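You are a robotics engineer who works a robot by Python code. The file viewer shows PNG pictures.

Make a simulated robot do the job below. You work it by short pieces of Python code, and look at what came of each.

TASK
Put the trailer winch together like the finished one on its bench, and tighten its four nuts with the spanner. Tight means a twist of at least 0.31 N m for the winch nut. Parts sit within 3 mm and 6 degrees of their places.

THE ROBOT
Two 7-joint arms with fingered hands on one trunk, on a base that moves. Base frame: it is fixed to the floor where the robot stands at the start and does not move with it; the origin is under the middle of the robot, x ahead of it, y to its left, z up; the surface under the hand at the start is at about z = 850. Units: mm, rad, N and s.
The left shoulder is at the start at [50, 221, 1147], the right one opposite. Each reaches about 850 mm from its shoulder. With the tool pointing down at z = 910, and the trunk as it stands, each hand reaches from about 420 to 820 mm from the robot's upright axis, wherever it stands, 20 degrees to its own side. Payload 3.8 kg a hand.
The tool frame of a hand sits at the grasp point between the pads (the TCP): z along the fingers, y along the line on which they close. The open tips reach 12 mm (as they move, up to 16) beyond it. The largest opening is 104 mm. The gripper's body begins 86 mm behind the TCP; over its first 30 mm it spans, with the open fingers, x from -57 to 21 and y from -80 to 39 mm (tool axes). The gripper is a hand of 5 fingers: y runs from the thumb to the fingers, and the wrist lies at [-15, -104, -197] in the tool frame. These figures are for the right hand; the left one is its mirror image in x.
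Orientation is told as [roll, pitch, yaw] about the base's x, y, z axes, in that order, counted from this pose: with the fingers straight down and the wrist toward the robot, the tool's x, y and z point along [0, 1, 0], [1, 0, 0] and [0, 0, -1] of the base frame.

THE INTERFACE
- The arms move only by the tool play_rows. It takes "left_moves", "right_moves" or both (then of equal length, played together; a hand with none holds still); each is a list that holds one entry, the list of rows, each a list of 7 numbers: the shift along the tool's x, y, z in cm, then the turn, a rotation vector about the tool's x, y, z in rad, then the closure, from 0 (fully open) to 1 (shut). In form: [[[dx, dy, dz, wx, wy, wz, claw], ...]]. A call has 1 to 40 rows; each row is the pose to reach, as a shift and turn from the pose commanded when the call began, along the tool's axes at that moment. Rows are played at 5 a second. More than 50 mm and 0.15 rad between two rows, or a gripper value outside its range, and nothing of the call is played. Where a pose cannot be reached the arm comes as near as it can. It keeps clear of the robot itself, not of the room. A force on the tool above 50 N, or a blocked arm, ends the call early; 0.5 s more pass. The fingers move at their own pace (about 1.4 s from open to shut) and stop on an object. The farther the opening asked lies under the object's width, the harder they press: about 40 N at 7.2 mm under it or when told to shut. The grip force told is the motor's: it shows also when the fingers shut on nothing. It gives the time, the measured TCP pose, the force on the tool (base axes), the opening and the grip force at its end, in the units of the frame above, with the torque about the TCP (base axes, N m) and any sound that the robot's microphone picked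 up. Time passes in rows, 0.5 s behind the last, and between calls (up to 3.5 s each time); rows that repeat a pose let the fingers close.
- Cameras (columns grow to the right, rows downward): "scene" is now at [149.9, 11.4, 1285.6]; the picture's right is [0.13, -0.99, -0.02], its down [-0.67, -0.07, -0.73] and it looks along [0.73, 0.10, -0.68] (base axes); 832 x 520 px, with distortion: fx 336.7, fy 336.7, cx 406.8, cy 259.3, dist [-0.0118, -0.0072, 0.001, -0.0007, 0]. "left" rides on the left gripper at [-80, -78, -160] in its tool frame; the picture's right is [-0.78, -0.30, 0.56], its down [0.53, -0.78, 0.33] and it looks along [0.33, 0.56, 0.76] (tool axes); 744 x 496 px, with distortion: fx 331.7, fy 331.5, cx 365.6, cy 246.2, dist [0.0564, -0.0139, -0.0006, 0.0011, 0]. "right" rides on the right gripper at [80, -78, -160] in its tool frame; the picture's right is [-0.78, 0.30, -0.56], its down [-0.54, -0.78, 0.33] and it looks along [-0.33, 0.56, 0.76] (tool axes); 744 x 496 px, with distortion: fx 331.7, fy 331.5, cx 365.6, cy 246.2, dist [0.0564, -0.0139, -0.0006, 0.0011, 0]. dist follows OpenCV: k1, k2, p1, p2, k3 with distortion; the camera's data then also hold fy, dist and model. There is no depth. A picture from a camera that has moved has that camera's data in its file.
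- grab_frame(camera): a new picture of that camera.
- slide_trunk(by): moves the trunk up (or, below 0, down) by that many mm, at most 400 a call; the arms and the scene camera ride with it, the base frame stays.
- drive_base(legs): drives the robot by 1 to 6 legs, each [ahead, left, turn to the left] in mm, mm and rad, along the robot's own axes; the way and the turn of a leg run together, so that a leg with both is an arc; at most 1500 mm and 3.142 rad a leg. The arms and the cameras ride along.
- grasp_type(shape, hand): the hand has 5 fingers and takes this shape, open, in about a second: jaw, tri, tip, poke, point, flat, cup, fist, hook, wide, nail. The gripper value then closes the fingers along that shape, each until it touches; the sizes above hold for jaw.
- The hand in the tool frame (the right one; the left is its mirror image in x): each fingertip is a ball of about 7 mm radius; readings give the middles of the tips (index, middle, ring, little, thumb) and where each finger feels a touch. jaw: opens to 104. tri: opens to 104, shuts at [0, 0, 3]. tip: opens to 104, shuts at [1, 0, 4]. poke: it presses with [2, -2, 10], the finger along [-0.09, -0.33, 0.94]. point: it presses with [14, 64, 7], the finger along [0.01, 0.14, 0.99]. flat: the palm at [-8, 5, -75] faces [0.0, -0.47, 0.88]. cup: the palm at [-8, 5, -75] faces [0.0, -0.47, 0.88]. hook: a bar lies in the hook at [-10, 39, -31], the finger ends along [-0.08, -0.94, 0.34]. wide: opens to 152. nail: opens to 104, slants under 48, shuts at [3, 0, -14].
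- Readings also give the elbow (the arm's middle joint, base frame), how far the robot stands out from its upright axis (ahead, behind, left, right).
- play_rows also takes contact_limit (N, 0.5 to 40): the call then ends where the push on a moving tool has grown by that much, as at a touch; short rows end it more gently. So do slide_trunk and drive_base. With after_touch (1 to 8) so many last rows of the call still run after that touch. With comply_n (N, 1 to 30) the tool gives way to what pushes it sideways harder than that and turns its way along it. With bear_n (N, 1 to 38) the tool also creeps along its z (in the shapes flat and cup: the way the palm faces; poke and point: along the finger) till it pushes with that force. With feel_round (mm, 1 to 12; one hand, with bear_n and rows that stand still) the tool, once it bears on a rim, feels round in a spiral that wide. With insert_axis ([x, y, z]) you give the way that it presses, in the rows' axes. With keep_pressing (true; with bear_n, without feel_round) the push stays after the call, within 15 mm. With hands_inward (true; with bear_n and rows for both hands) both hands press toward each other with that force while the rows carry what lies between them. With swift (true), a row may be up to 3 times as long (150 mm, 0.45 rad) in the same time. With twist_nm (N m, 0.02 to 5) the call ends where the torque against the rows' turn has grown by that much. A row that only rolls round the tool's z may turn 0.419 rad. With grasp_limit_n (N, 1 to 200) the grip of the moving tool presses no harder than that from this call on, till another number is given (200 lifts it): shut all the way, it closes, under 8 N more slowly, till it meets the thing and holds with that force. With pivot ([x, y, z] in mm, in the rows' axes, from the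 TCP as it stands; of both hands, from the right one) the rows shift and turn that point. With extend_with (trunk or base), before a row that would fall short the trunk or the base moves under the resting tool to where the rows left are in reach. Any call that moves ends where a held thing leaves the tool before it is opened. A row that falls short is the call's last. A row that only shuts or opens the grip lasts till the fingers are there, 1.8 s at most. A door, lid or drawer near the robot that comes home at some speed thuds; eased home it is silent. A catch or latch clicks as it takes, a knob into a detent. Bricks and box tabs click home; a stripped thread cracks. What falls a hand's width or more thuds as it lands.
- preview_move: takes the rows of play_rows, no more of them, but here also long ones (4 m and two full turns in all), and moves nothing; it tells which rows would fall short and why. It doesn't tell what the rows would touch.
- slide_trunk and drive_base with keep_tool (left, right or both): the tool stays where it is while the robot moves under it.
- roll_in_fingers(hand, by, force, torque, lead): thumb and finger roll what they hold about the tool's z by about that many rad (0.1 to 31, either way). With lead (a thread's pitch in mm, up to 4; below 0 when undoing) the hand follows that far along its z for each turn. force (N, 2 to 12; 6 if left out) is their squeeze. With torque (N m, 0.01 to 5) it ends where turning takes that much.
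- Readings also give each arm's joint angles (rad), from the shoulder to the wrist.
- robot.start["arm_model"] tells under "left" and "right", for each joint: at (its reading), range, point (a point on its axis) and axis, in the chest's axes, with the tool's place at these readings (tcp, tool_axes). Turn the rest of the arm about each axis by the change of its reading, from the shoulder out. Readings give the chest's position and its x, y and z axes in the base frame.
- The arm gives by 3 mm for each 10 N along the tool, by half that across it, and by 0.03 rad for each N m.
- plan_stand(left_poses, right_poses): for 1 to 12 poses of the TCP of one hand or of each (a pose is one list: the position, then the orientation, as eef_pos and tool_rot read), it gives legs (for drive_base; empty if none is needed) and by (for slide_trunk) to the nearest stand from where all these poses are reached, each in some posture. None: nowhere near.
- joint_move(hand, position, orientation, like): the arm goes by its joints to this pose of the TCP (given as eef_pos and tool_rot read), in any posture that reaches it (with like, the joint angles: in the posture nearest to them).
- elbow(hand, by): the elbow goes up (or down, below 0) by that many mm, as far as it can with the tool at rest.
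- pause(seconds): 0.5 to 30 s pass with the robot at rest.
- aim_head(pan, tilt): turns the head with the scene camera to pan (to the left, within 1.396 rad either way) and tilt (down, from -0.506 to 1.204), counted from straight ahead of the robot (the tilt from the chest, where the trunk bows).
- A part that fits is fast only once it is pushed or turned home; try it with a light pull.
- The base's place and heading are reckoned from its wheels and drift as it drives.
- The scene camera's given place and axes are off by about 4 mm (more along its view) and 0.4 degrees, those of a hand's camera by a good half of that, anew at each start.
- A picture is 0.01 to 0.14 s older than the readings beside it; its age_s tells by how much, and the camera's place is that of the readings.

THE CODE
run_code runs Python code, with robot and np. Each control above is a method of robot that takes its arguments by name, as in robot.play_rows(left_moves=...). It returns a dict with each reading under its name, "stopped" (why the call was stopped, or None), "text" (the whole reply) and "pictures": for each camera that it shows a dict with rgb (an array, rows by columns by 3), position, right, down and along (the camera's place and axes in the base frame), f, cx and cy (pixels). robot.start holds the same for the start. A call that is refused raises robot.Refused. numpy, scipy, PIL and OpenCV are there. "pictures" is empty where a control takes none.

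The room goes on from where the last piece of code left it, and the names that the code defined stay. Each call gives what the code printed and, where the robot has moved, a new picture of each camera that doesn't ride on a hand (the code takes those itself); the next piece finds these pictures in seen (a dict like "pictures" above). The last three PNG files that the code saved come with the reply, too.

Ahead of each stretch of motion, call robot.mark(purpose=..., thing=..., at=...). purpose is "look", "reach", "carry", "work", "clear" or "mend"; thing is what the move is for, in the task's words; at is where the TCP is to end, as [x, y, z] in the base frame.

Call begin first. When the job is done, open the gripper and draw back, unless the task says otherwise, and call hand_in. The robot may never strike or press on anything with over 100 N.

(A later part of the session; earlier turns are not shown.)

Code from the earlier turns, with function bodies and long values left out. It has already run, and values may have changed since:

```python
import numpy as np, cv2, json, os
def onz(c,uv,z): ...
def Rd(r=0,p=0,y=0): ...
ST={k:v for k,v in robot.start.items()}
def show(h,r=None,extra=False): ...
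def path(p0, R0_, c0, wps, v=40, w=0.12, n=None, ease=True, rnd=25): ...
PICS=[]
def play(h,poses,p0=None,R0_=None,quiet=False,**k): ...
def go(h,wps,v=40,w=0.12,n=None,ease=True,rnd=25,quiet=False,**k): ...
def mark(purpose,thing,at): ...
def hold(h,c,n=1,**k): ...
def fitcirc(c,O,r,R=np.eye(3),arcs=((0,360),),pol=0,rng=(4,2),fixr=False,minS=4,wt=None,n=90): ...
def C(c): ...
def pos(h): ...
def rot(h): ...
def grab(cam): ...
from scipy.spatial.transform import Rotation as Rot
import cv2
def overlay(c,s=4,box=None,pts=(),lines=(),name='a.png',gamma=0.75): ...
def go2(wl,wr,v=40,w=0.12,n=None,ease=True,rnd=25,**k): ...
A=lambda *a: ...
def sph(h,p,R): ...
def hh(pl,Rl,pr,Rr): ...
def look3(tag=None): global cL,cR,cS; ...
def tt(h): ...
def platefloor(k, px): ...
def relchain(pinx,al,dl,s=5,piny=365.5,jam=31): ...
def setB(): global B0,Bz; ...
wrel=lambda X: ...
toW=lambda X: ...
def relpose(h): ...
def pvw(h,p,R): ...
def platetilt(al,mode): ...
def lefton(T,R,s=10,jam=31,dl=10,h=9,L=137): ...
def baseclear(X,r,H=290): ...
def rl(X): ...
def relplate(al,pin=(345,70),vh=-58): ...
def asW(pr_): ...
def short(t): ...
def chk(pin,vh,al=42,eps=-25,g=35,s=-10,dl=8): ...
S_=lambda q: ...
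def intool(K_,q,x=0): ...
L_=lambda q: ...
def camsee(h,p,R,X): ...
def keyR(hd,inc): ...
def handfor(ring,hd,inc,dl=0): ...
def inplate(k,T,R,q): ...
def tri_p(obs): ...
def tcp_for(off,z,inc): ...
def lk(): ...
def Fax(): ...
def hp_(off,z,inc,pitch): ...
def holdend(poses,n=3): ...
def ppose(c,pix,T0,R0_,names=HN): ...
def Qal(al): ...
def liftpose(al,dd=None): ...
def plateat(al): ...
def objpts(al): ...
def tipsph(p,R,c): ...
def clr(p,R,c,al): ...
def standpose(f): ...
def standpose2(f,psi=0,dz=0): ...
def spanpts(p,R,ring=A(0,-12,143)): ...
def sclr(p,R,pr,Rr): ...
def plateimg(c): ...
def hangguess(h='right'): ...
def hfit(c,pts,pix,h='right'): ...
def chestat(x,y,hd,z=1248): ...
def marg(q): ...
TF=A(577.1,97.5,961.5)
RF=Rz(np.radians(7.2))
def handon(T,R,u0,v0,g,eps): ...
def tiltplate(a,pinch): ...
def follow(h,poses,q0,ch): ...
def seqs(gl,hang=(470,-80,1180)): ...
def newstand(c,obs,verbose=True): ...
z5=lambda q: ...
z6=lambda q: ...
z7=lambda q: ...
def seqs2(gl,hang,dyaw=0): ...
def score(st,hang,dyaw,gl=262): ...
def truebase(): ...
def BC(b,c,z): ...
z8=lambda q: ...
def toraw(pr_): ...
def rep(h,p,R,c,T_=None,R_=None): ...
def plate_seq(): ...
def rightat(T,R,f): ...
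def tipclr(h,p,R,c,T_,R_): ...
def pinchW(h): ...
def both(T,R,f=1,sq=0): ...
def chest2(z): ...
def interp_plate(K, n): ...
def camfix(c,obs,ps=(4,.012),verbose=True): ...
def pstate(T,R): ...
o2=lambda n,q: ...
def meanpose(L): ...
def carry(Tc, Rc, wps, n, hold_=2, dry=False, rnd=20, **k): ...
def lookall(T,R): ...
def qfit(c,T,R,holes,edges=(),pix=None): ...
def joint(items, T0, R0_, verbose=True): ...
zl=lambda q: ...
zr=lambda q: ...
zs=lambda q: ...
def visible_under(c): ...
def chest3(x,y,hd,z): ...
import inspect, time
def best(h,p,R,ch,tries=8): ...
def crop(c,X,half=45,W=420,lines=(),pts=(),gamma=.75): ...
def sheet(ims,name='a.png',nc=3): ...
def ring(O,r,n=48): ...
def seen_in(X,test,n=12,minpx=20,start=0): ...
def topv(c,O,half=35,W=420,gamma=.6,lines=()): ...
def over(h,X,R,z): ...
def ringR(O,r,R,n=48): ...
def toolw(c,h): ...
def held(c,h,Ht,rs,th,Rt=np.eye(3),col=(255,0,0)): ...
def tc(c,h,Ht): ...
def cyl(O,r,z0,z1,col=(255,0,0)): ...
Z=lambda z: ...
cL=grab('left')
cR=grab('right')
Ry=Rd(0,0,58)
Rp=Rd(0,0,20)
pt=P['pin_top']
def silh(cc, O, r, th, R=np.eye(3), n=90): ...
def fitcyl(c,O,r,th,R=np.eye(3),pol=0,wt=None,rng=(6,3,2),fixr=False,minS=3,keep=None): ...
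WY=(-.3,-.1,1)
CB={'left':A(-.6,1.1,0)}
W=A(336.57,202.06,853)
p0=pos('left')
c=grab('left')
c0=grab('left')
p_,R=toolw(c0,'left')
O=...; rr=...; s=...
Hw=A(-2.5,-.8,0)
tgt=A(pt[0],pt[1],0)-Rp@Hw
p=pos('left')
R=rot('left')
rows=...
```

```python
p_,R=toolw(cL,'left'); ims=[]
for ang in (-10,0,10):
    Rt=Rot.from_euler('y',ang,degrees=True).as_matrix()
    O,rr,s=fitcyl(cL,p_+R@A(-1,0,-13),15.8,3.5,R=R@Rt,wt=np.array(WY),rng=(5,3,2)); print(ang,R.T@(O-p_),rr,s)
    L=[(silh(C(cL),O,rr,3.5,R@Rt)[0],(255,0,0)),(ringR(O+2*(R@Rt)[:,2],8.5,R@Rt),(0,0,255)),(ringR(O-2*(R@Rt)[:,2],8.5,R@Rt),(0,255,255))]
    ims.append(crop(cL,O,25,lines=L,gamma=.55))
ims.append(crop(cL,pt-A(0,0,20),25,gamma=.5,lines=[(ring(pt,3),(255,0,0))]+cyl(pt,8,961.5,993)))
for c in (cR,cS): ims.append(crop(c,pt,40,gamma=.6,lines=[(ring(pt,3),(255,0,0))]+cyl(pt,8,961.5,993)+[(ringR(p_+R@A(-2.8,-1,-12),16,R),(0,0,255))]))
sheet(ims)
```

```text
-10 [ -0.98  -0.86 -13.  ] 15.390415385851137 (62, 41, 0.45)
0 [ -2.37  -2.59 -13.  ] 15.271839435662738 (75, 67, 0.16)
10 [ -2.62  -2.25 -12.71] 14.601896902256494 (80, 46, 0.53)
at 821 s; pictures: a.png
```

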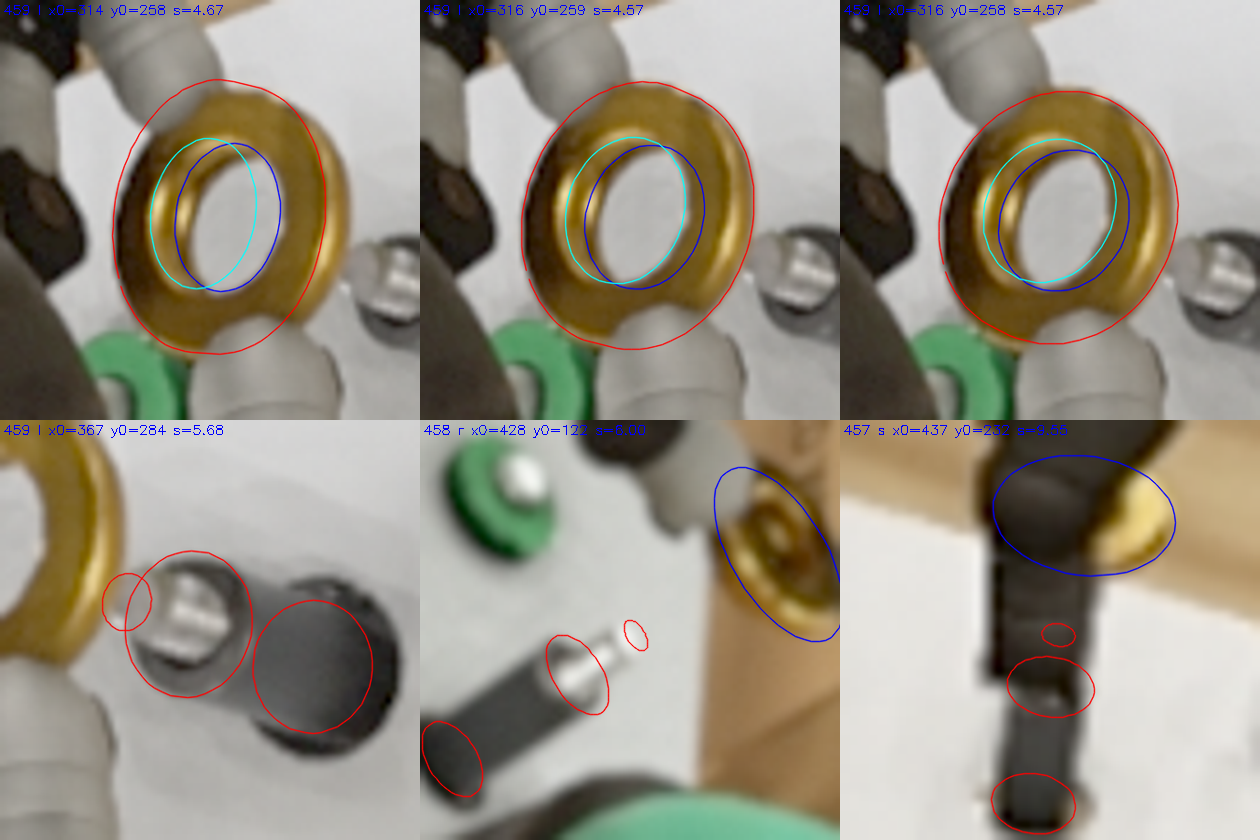

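```python
Hw=A(-2.0,-1,0); t2=A(pt[0],pt[1],0)-Rp@Hw; print(t2,pos('left'))
r=play('left',[(A(t2[0],t2[1],z),Rp,1) for z in (1016,1008,1000,993,988,984,980,976,971,967)],contact_limit=2.5); print(pos('left'),tt('left'))
look3(); sheet([crop(cL,(586,27,985),35,W=500),crop(cR,(586,27,985),45,W=500),crop(cS,(586,27,985),45,W=500)])
```

```text
[586.3  29.3   0. ] [ 588.05   29.38 1022.4 ]
left t 825.9 pos [600.4, 38.7, 968.0] rot [ 0.1  0.  20.7] F [0.7, -1.0, -0.7] T [-0.03, -0.01, 0.02] w 24.9 g 4.8 stopped None
   | left_touch: [[-2.5, 14.9, -14.7], -, -, -, [-2.3, -15.7, -13.2]]
   | left joints allow a turn about the tool's z of: [1.92, -1.571]
[585.12  27.72 968.  ] [-2.5, 14.9, -14.7] None [-2.3, -15.7, -13.2]
at 826 s; pictures: scene, a.png
```

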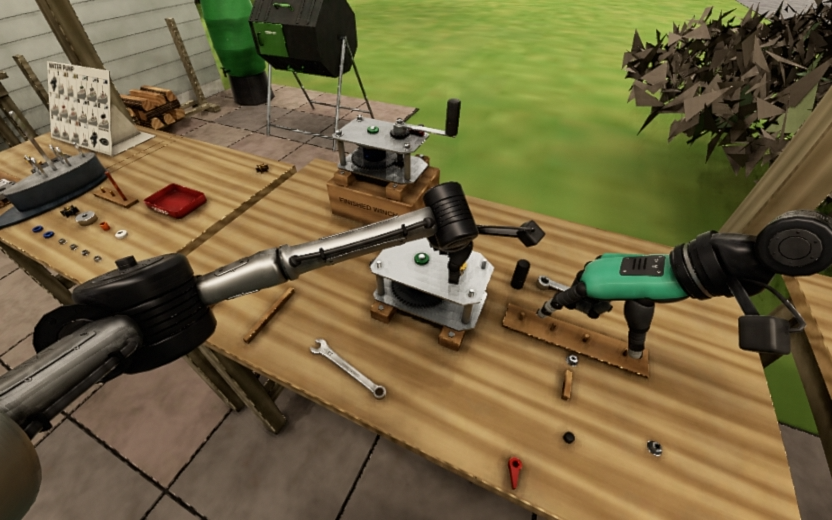

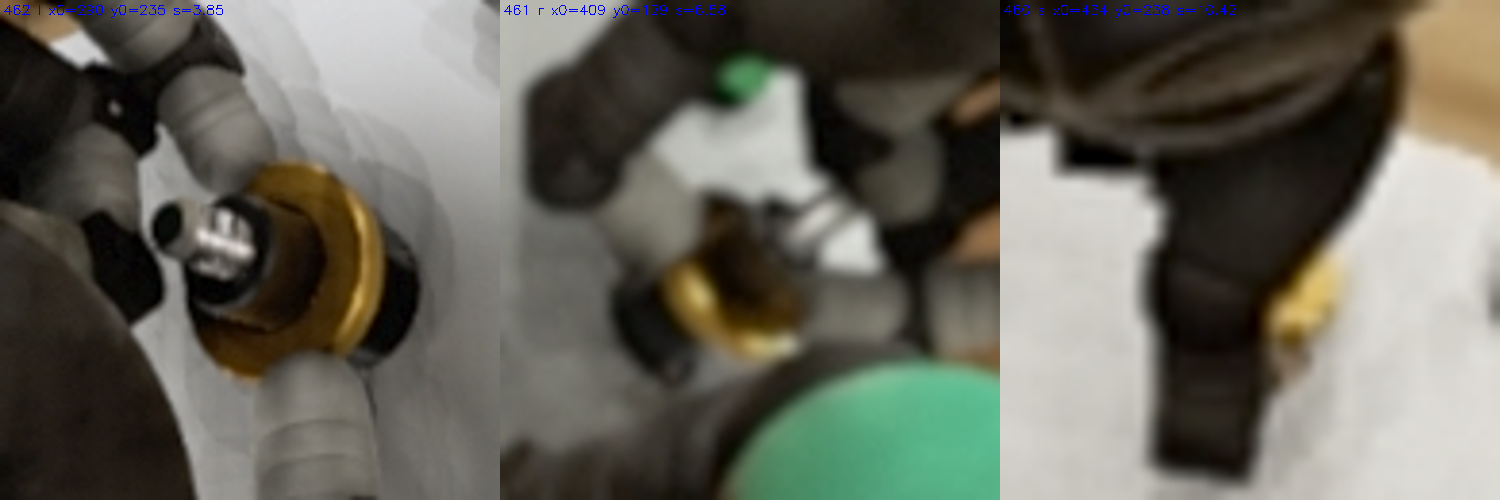

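```python
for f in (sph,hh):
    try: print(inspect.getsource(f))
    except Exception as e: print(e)
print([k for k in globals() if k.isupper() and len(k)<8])
c=PICS[433]; p_,R=toolw(c,'left'); p2,R2=toolw(c,'right')
def cambox(p,R,h,half=(20,20),back=32,front=2):
    sx=-1 if h=='left' else 1
    o=A(80*sx,-78,-160); r_=A(-.78,.30*sx,-.56*sx); d_=A(-.535*sx,-.78,.33); a_=A(-.33*sx,.56,.76)
    V=np.array([o+i*half[0]*r_+j*half[1]*d_+k*a_ for k in(front,-back) for i,j in((-1,-1),(1,-1),(1,1),(-1,1),(-1,-1))])
    return p+V@R.T
ims=[crop(c,p_+R@A(-80,-78,-160),70,W=450,lines=[(cambox(p_,R,'left'),(255,0,0))]),crop(c,p2+R2@A(80,-78,-160),70,W=450,lines=[(cambox(p2,R2,'right'),(255,0,0))])]
c=PICS[460]; p_,R=toolw(c,'left'); ims.append(crop(c,p_+R@A(-80,-78,-160),70,W=450,lines=[(cambox(p_,R,'left'),(255,0,0))]))
sheet(ims)
```

```text
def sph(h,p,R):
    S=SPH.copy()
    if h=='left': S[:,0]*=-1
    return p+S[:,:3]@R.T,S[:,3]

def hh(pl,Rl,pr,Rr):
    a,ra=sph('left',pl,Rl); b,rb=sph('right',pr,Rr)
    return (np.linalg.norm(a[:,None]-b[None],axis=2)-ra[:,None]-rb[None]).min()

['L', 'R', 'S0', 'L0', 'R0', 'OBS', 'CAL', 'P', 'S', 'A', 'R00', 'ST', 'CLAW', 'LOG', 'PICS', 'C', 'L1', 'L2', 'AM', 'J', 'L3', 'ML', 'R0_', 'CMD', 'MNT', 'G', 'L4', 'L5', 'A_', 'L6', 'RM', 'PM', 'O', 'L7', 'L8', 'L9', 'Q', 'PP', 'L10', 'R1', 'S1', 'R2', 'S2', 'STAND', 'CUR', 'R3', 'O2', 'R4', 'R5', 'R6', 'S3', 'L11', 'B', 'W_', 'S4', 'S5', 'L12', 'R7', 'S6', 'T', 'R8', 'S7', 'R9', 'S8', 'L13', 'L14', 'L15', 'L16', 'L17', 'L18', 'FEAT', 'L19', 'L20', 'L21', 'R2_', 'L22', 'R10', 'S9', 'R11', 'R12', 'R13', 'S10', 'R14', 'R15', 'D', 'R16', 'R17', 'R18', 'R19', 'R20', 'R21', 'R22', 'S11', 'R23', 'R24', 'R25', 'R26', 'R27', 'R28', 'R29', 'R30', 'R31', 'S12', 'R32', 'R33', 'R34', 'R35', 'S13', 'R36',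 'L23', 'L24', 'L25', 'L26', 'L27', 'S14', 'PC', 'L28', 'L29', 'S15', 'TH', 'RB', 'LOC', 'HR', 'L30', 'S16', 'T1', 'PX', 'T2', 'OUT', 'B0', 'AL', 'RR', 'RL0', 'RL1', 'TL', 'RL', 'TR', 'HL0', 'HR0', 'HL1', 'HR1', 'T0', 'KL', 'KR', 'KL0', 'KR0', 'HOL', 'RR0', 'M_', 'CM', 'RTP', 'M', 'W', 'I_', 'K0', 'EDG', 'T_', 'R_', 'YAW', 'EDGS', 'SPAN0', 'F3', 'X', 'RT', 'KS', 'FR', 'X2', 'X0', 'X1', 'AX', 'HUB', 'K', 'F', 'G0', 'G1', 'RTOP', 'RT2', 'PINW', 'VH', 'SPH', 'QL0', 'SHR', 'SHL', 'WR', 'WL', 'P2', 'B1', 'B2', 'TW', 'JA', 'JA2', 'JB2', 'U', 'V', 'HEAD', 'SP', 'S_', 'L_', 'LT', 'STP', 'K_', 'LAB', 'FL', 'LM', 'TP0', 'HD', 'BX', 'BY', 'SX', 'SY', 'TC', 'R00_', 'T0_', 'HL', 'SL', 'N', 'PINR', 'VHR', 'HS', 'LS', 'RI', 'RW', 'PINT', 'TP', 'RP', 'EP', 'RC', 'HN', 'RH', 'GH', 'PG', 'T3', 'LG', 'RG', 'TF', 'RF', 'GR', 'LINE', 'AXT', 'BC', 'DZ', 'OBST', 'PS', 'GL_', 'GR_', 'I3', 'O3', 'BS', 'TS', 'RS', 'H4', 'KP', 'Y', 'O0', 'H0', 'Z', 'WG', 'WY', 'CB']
at 826 s; pictures: a.png
```

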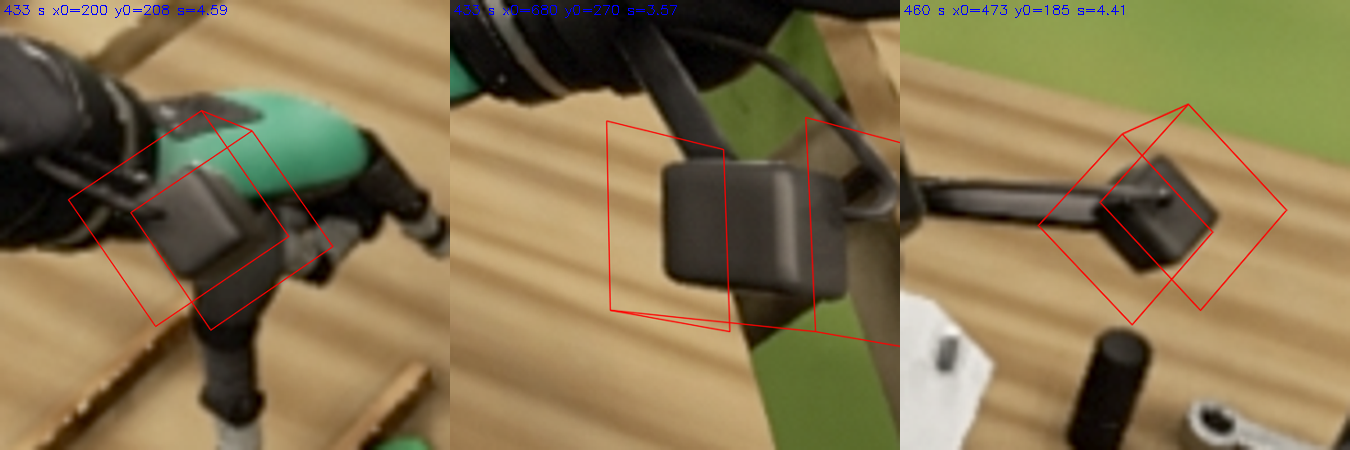

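```python
Rr=Rd(0,0,7); RA=A(607.6,225.6,859.6); tg=A(RA[0],RA[1],0)-Rr@A(-1.5,0,0); tg[2]=880
p=pos('left'); R=rot('left')
mark('clear','yellow washer',p+A(0,0,50))
r=play('left',[(p,R,.66),(p+A(0,0,1),R,.62),(p+A(0,0,10),R,.6),(p+A(0,0,28),R,.55)],quiet=True)
cL=grab('left'); cR=grab('right'); sheet([crop(cL,(586,27,975),35,W=500),crop(cR,(586,27,975),45,W=500)],'b.png',2)
mark('reach','ratchet',A(tg[0],tg[1],843))
wps=[(p+A(0,8,62),None,.5),(A(603,205,1025),Rr,.46),(A(tg[0],tg[1]+4,975),Rr,.46),(tg,Rr,.46)]
r=go('left',wps,v=36,rnd=30); show('left',None,True)
look3()
O,rr,s=fitcirc(cL,RA,8.3,pol=1,rng=(5,2)); print(O,rr,s,'tool',rot('left').T@(O-pos('left')))
t=np.array(ST['left_fingertips']); T=[pos('left')+rot('left')@x for x in t[[0,4]]]
sheet([crop(cL,(607,225,870),55,W=600,lines=[(ring(O,22),(255,0,0)),(ring(O,rr),(255,0,0))]+[(ring(x,7),(0,0,255)) for x in T]+[(ring(A(x[0],x[1],857),7),(255,255,0)) for x in T]),crop(cR,(586,27,975),45,W=600)],nc=2)
```

```text
left t 830.8 pos [618.2, 237.8, 877.3] rot [0. 0. 8.] F [-1.0, -0.4, 0.1] T [-0.04, -0.02, 0.0] w 55.8 g 0.0 stopped None
   | left joints allow a turn about the tool's z of: [0.698, -1.396]
left t 830.8 pos [618.2, 237.8, 877.3] rot [0. 0. 8.] F [-1.0, -0.4, 0.1] T [-0.04, -0.02, 0.0] w 55.8 g 0.0 stopped None
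   | left joints allow a turn about the tool's z of: [0.698, -1.396]
   tips [[0.8, 35.5, -7.7], [9.5, -3.7, -47.6], [25.1, -7.1, -54.8], [36.1, -7.3, -62.0], [-0.4, -36.4, -8.6]] q [1.026, 0.459, -1.18, 1.079, 0.876, -0.799, 0.319]
[607.54 220.67 859.6 ] 10.265471485180036 (19, 19, 0.22) tool [-6.05  1.03 17.7 ]
at 831 s; pictures: scene, b.png, a.png
```

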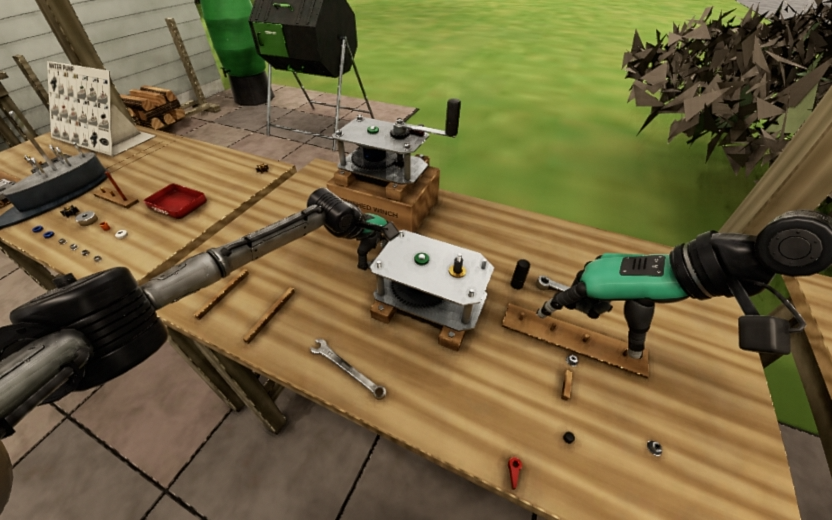

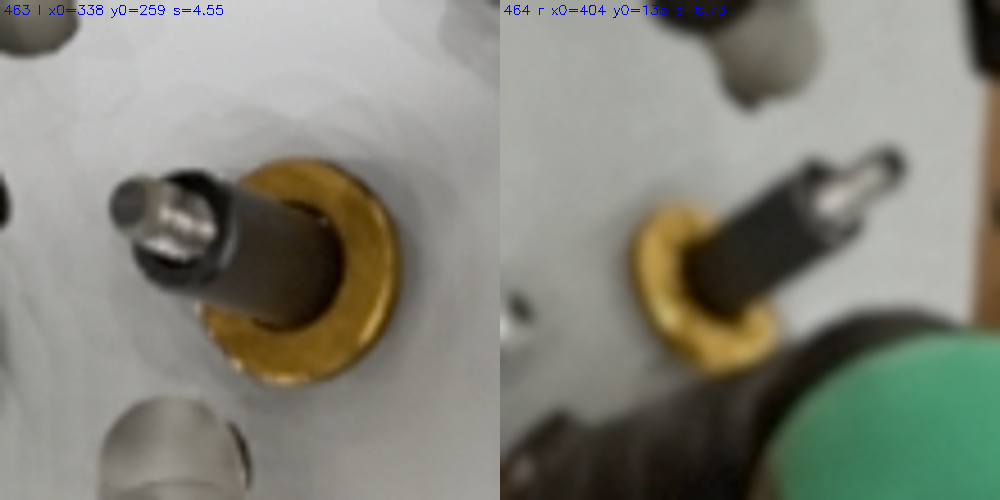

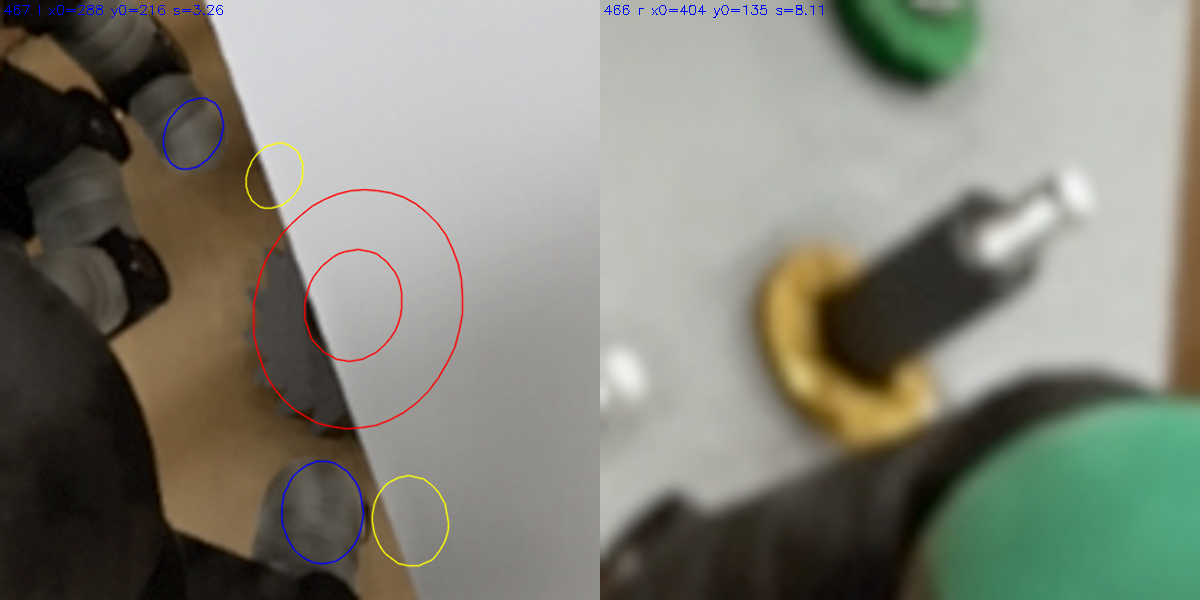

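```python
for i in (432,435,431):
    print(i,fitcirc(PICS[i],RA,8.3,pol=1,rng=(5,2)))
L=[(ring(RA,22),(255,0,0)),(ring(RA,8.4),(255,0,0))]
sheet([topv(PICS[i],RA,35,W=490,lines=L,gamma=.5) for i in (432,435,467)])
print(pos('left'))
```

```text
432 (array([610.77, 222.41, 859.6 ]), np.float64(8.060788575953726), (90, 90, 0.11))
435 (array([607.03, 224.6 , 859.6 ]), np.float64(7.972201021289826), (90, 90, 0.09))
431 (array([610.82, 225.15, 859.6 ]), np.float64(7.4460038708314285), (90, 90, 0.17))
[605.76 226.55 877.3 ]
at 831 s; pictures: a.png
```

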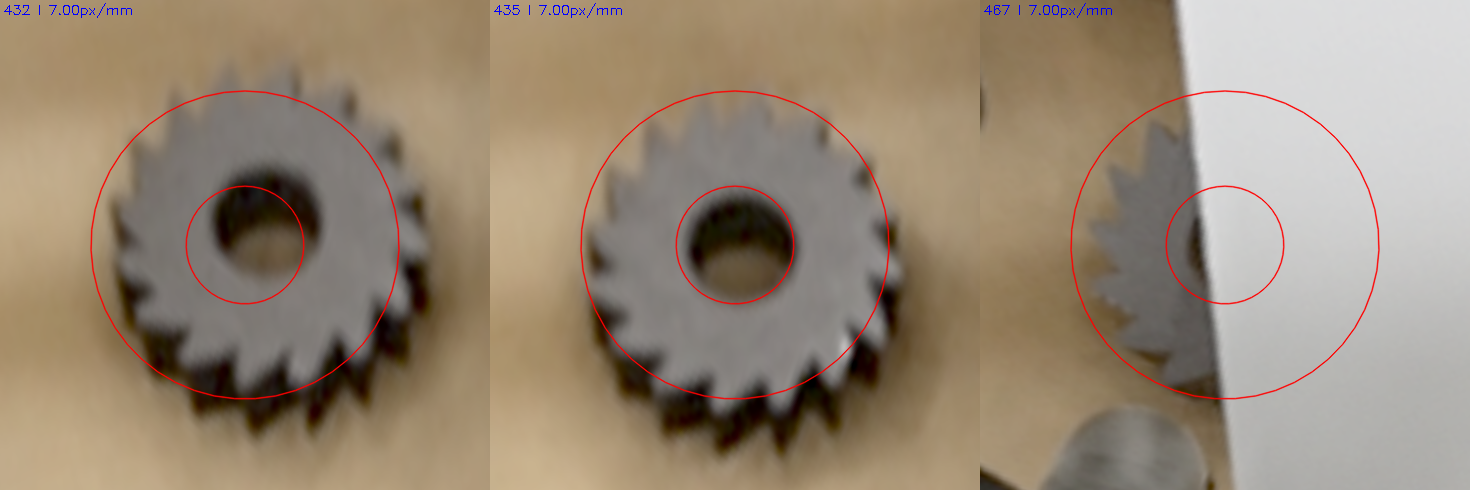

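```python
p=A(606.5,222.5,0)
r=play('left',[(A(p[0],p[1]+dy,z),Rr,cl) for z,dy,cl in ((871,2,.46),(865,.5,.46),(859,0,.47),(854,0,.47),(850,0,.47),(847,0,.47),(845,0,.47),(843,0,.47),(841,0,.47))],contact_limit=3)
r=hold('left',1,6,grasp_limit_n=9,bear_n=3); print(ST['left_fingertips'],pos('left'))
c0=grab('left'); overlay(C(c0),4,box=(270,200,470,400),name='a.png',gamma=.5)
```

```text
left t 835.1 pos [621.0, 233.5, 847.9] rot [ 0.  -0.1  8. ] F [0.8, -0.2, 1.4] T [-0.01, 0.06, -0.01] w 54.9 g 0.1 stopped stopped in row 8 (left hand): the force on the tool changed by as much as was asked; the commanded pose now lies on the row's line, as far along as the tool got
   | left_touch: [-, -, -, -, [2.5, -33.1, 0.6]]
   | left joints allow a turn about the tool's z of: [0.698, -1.222]
   | stopped in row 8 (left hand): the force on the tool changed by as much as was asked; the commanded pose now lies on the row's line, as far along as the tool got
left t 838.0 pos [620.6, 233.5, 847.4] rot [ 0.  -0.1  8. ] F [-0.3, -0.1, 3.4] T [-0.01, -0.04, -0.02] w 34.3 g 9.1 stopped None
   | left_mean force: [-0.5, 0.63, 3.07]
   | left_touch: [[0.8, 19.8, -8.4], -, -, -, [1.4, -21.0, -6.6]]
   | right_mean force: [-0.16, 0.13, 0.28]
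   | left joints allow a turn about the tool's z of: [0.698, -1.222]
[[-1.6, 24.4, -13.2], [9.2, -3.0, -58.3], [24.8, -5.6, -65.5], [37.1, -5.3, -70.0], [-1.9, -26.1, -15.5]] [608.1  222.21 847.4 ]
at 838 s; pictures: scene, a.png
```

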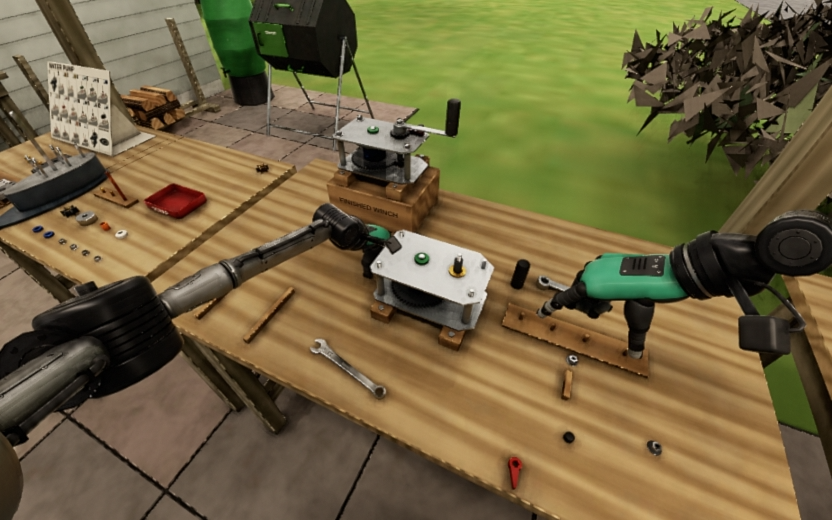

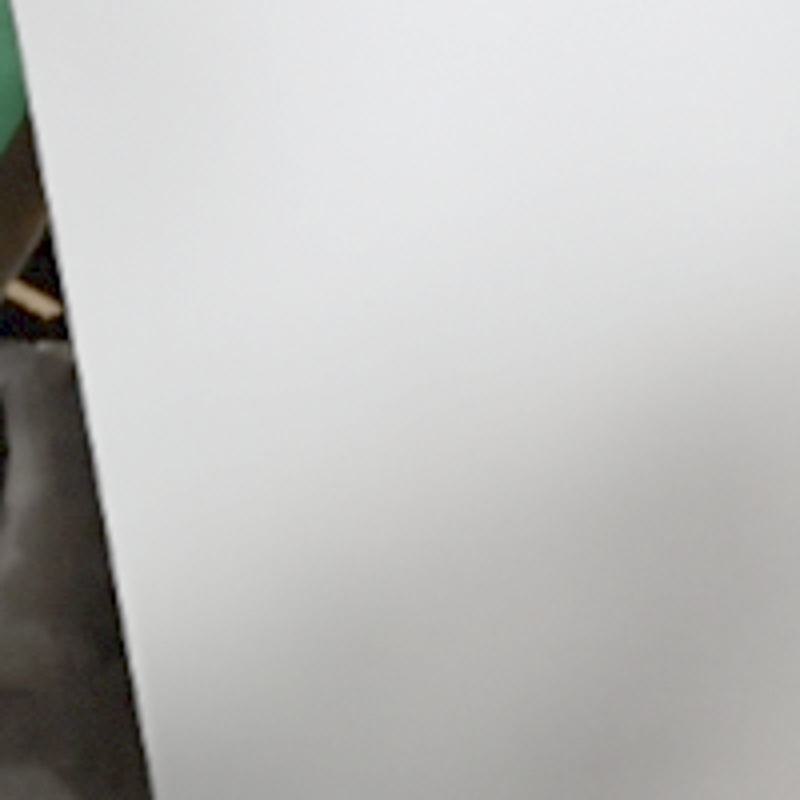

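```python
Hr=A(1,-.6,0); tgt=A(pt[0],pt[1],0)-Rp@Hr; tgt[2]=1032
mark('carry','ratchet',tgt-A(0,0,65))
p=pos('left'); R=rot('left')
rows=[(p+A(0,0,dz),R,1) for dz in (3,9,17)]+path(p+A(0,0,17),R,1,[(p+A(-1,5,70),None,1),(p+A(-2,3,150),None,1),(A(598,150,1035),Rd(0,0,14),1),(tgt+A(2,20,6),Rp,1),(tgt,Rp,1)],v=28,rnd=30)
r=play('left',rows); print(tt('left'),pos('left'))
look3(); sheet([crop(cL,(586,27,1025),42,W=500,gamma=.55),crop(cR,(586,27,1025),45,W=500),crop(cS,(586,27,1025),45,W=500)])
```

```text
left t 842.0 pos [599.6, 37.5, 1030.3] rot [ 0.   0.1 20.6] F [-0.6, 0.0, -0.8] T [0.01, -0.02, -0.03] w 34.0 g 9.6 stopped None
   | left_touch: [[-0.4, 18.7, -8.1], -, -, -, [-0.2, -21.0, -7.3]]
   | left joints allow a turn about the tool's z of: [2.094, -1.571]
[-0.4, 18.7, -8.1] None [-0.2, -21.0, -7.3] [ 584.31   26.53 1030.3 ]
at 842 s; pictures: scene, a.png
```

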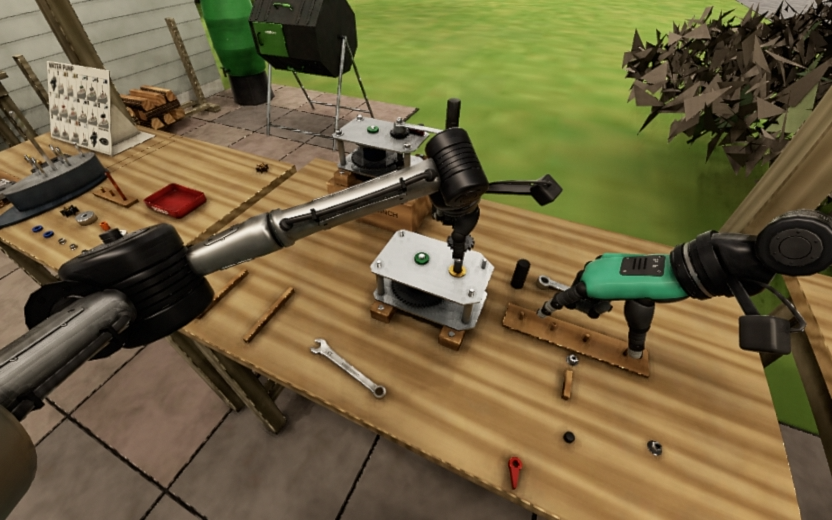

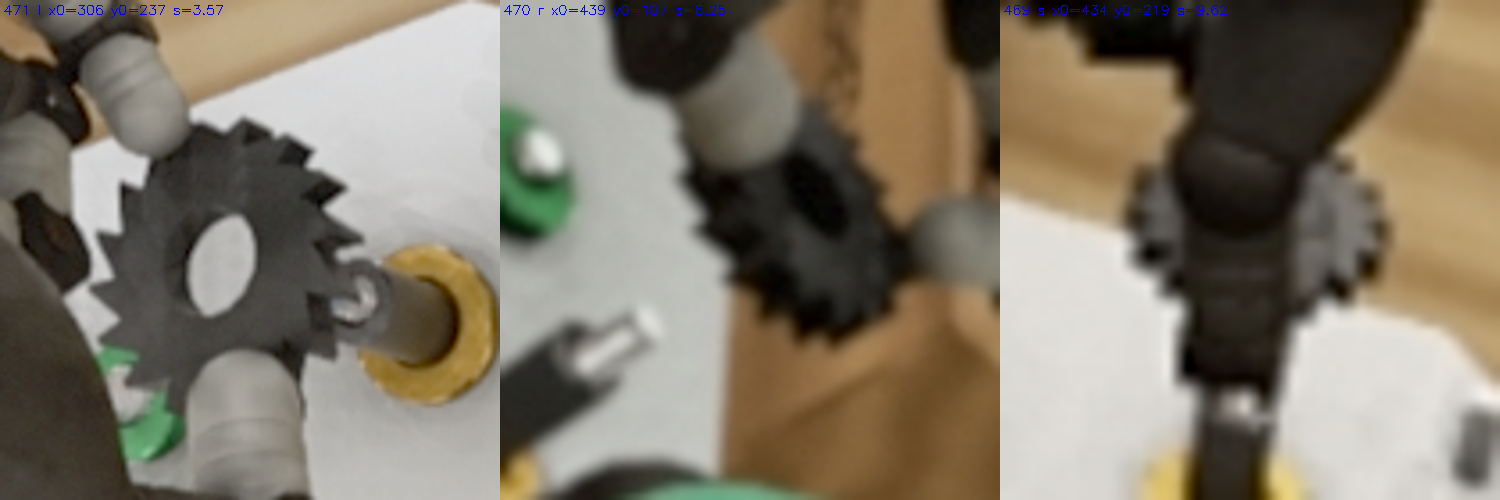

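```python
c=cL; p_,R=toolw(c,'left')
def blob(c,px,test,h=25,s=6):
    x0,y0=int(px[0])-h,int(px[1])-h; im=cv2.resize(c['rgb'][y0:y0+2*h,x0:x0+2*h],None,fx=s,fy=s,interpolation=cv2.INTER_CUBIC).astype(int)
    n,lab=cv2.connectedComponents(test(im).astype(np.uint8)); k=lab[int((px[1]-y0+.5)*s),int((px[0]-x0+.5)*s)]
    ys,xs=np.nonzero(lab==k); return A(x0+(xs.mean()+.5)/s-.5,y0+(ys.mean()+.5)/s-.5),len(xs)/s/s
px,ar=blob(c,(306+221/3.57,237+264/3.57),lambda a:a.mean(-1)>100); print(px,ar)
X=onz(C(c),px,p_[2]+7.8); Hm=R.T@(X-p_); print(Hm)
ims=[]
for ang in (-8,0,8):
    Rt=R@Rot.from_euler('y',ang,degrees=True).as_matrix()
    L=[(ringR(X-4.5*Rt[:,2],r_,Rt),(255,0,0)) for r_ in (8.3,23)]+[(ringR(X+4.5*Rt[:,2],r_,Rt),(0,255,255)) for r_ in (8.3,23)]
    ims.append(crop(c,X,32,W=480,lines=L,gamma=.5))
O,rr,s=fitcyl(c,A(pt[0],pt[1],963.7),15.8,3.5,wt=np.array(WY),rng=(4,2,2)); print('washer',O,rr,s)
ims.append(crop(c,A(pt[0],pt[1],980),32,W=480,lines=cyl(pt,8,966,993)+[(silh(C(c),O,rr,3.5)[0],(0,0,255))],gamma=.5))
ims+= [crop(k,X,45,W=480,lines=[(ringR(X-4.5*R[:,2],23,R),(255,0,0)),(ringR(X+4.5*R[:,2],23,R),(0,255,255))]+cyl(pt,8,966,993),gamma=.5) for k in (cR,cS)]
sheet(ims)
```

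```text
[367.73 310.85] 351.8888888888889
[-1.   -3.34 -7.8 ]
washer [583.79  25.22 963.7 ] 15.402104210493706 (75, 70, 0.21)
at 842 s; pictures: a.png
```

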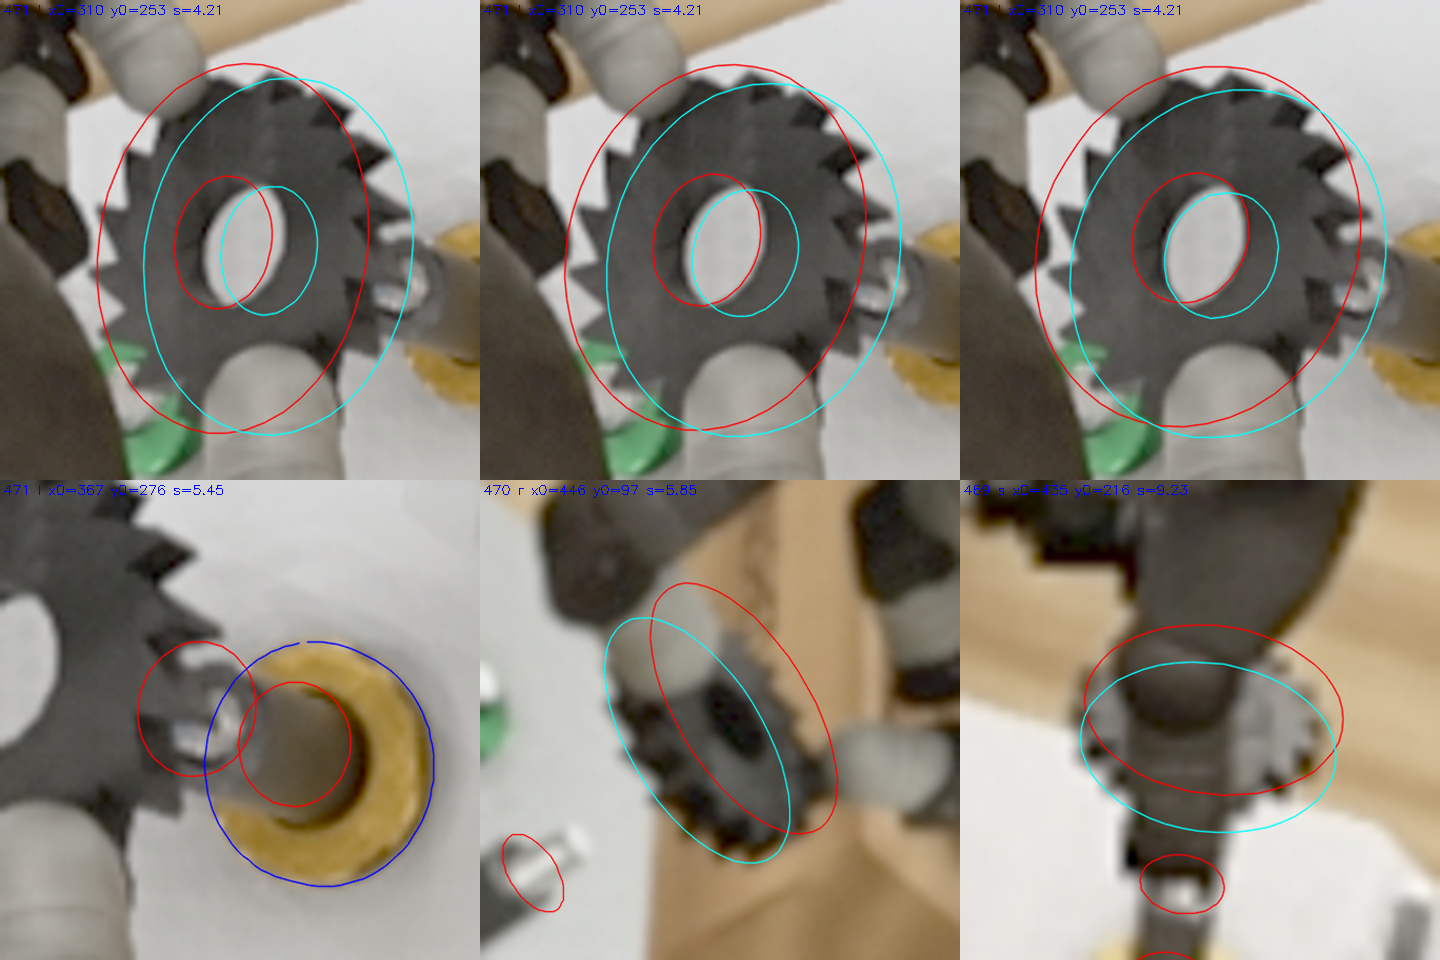

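```python
t2=A(586.3,25.5,0)
r=play('left',[(A(t2[0],t2[1],z),Rp,1) for z in (1023,1015,1007,1000,995,991,987,983,978,973,969,966,963,961)],contact_limit=2.5); print(pos('left'),tt('left'))
look3(); sheet([crop(cL,(586,27,985),40,W=500,gamma=.5),crop(cR,(586,27,985),45,W=500),crop(cS,(586,27,985),45,W=500)])
```

```text
left t 847.9 pos [602.7, 37.5, 967.3] rot [-0.1  0.1 20.6] F [-0.9, 0.6, -0.4] T [0.01, -0.03, -0.01] w 33.9 g 9.5 stopped stopped in row 14 (left hand): the force on the tool changed by as much as was asked; the commanded pose now lies on the row's line, as far along as the tool got
   | left_touch: [[1.0, 19.8, -6.9], [2.7, -0.7, -38.1], -, -, [1.2, -20.2, -6.8]]
   | left joints allow a turn about the tool's z of: [1.92, -1.396]
   | stopped in row 14 (left hand): the force on the tool changed by as much as was asked; the commanded pose now lies on the row's line, as far along as the tool got
[587.4   26.49 967.3 ] [1.0, 19.8, -6.9] [2.7, -0.7, -38.1] [1.2, -20.2, -6.8]
at 848 s; pictures: scene, a.png
```

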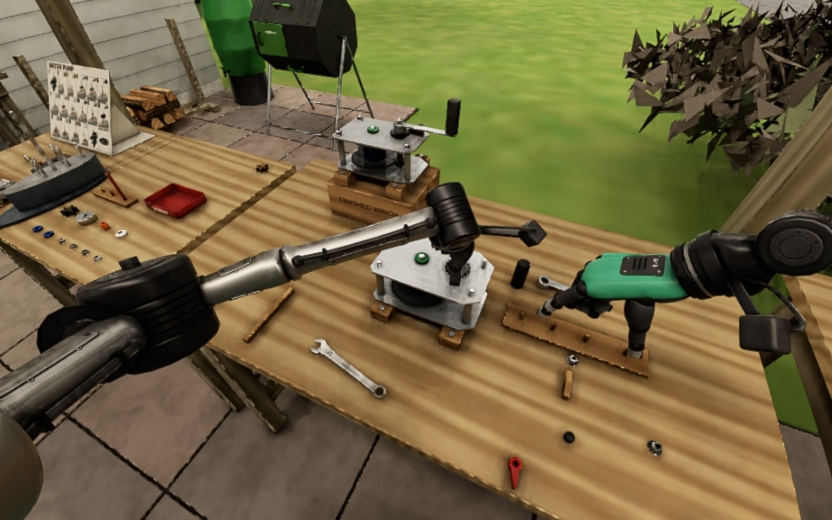

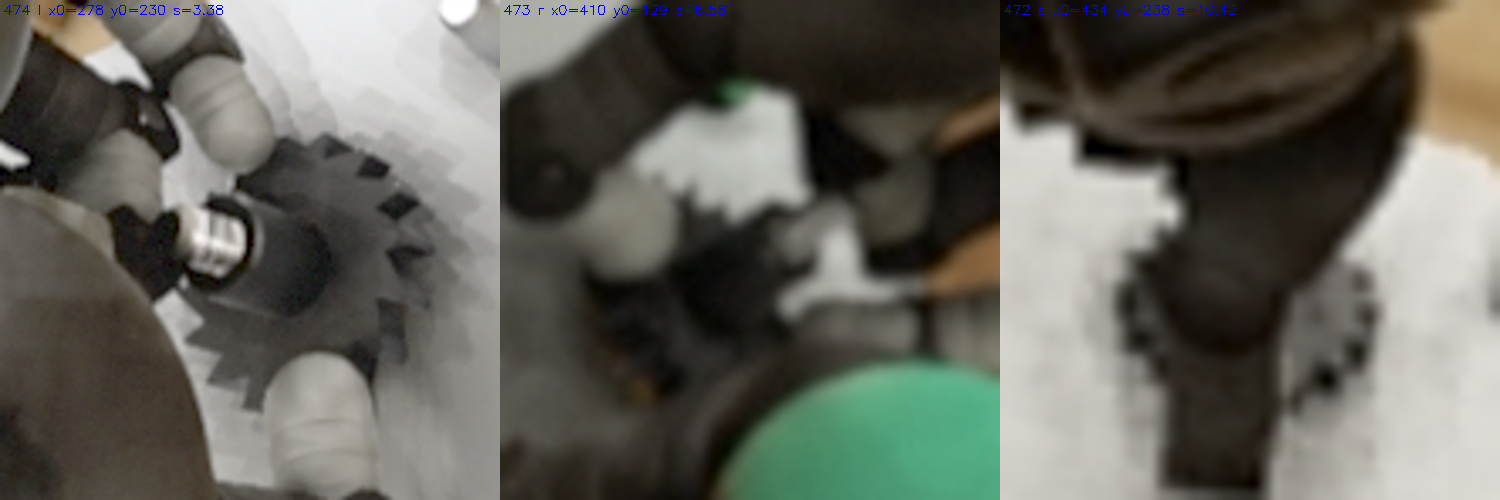

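```python
print(TF,np.degrees(np.arctan2(RF[1,0],RF[0,0])))
def UV(u,v,z=961.5): return A(TF[0],TF[1],0)+RF@A(u,v,0)+A(0,0,z)
def toUV(X): return RF.T@(A(*X)-A(TF[0],TF[1],0))
ims=[topv(k,A(368,-183,862),35) for k in (cR,cS)]
Lr=seen_in((366,-184,860),lambda a:(a[...,0]-a[...,1]>70)&(a[...,0]-a[...,2]>70),8); print(Lr)
ims.append(topv(PICS[Lr[0][1]],A(368,-183,862),35))
Lm=seen_in((838,270,1070),lambda a:(a[...,0]-a[...,1]>50)&(a[...,0]-a[...,2]>50)&(a[...,1]-a[...,2]<20),30,minpx=15); print(Lm)
for d,i in Lm[:24:4]: ims.append(crop(PICS[i],(832,275,1070),50,gamma=.6))
sheet(ims)
```

```text
[577.1  97.5 961.5] 7.2
[(175, 39), (190, 35), (192, 36), (198, 40), (215, 38), (219, 28), (327, 184), (327, 187)]
[(351, 66), (369, 11), (369, 64), (416, 443), (416, 444), (416, 446), (419, 55), (421, 440), (424, 82), (427, 12), (428, 84), (431, 81), (454, 70), (457, 474), (458, 462), (461, 463), (465, 459), (471, 471), (682, 449), (683, 434), (684, 447)]
at 848 s; pictures: a.png
```

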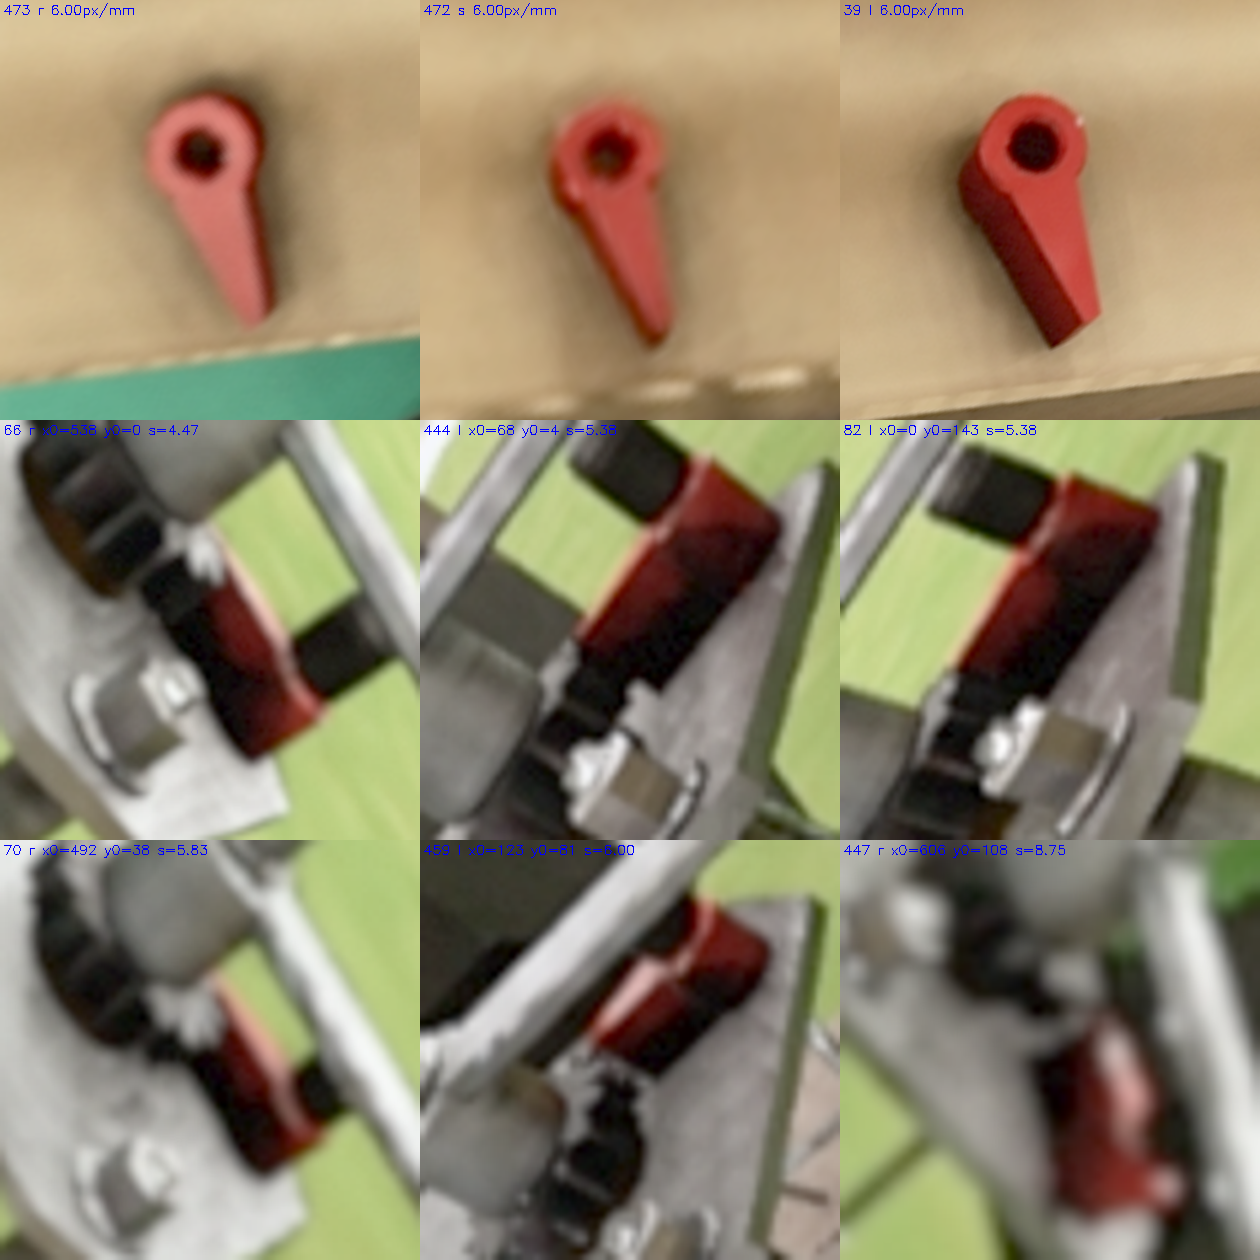

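```python
p=pos('left'); R=rot('left')
mark('clear','ratchet',A(480,150,1050))
r=play('left',[(p+A(0,0,2),R,.58),(p+A(0,0,3),R,.5),(p+A(0,0,14),R,.48),(p+A(0,0,34),R,.48)],quiet=True)
Rw=Rd(0,0,108); PW=A(379,-181.3,863); tg=over('right',PW,Rw,878)
wl=[(p+A(-10,10,70),None,.5),(A(480,150,1050),Rd(0,0,7),.6)]
wr=[(A(440,-185,980),Rd(0,0,102),.45),(tg+A(4,0,35),Rw,.7),(tg,Rw,.7)]
print(go2(wl,wr,v=35,dry=True)[:120])
mark('reach','red pawl',over('right',PW,Rw,843))
r=go2(wl,wr,v=35); show('right',None,True)
look3(); h='right'
O,rr,s=fitcirc(cR,PW,4.3,pol=1,rng=(5,2)); print(O,rr,s,'tool',rot(h).T@(O-pos(h)))
t=np.array(ST[h+'_fingertips']); T=[pos(h)+rot(h)@x for x in t[[0,4]]]
sheet([crop(cR,(379,-181,870),45,W=600,lines=[(ring(O,9),(255,255,255)),(ring(O,rr),(255,255,255))]+[(ring(x,7),(0,0,255)) for x in T]+[(ring(A(x[0],x[1],857),7),(255,255,0)) for x in T]),crop(cL,(596,17,975),55,W=600)],nc=2)
```

```text
every row is in reach
left fingertips at the last pose, as now bent (base frame): [[526.0, 165.0, 1059.0], [487.0, 169.0
left t 851.6 pos [492.5, 160.9, 1051.2] rot [-0.1 -0.1  8.2] F [0.3, -0.3, -0.2] T [-0.01, 0.02, -0.02] w 42.1 g 0.0 stopped None
   | left joints allow a turn about the tool's z of: [3.316, -2.443]
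   | right joints allow a turn about the tool's z of: [0.175, -3.84]
right t 851.6 pos [398.7, -171.1, 879.2] rot [ -0.1   0.1 108.7] F [-0.3, 0.2, 0.7] T [-0.01, 0.0, -0.01] w 30.4 g 0.2 stopped None
   | left joints allow a turn about the tool's z of: [3.316, -2.443]
   | right joints allow a turn about the tool's z of: [0.175, -3.84]
right t 851.6 pos [398.7, -171.1, 879.2] rot [ -0.1   0.1 108.7] F [-0.3, 0.2, 0.7] T [-0.01, 0.0, -0.01] w 30.4 g 0.2 stopped None
   | left joints allow a turn about the tool's z of: [3.316, -2.443]
   | right joints allow a turn about the tool's z of: [0.175, -3.84]
   tips [[1.9, 20.4, -15.5], [-9.1, -3.6, -47.4], [-25.4, -7.2, -55.1], [-36.0, -8.2, -62.5], [2.4, -23.3, -16.0]] q [1.436, 1.271, -2.138, 2.285, 1.356, -0.48, -0.524]
[ 376.74 -181.33  863.  ] 4.619420607081112 (90, 90, 0.17) tool [ 4.21 -0.89 16.2 ]
at 852 s; pictures: scene, a.png
```

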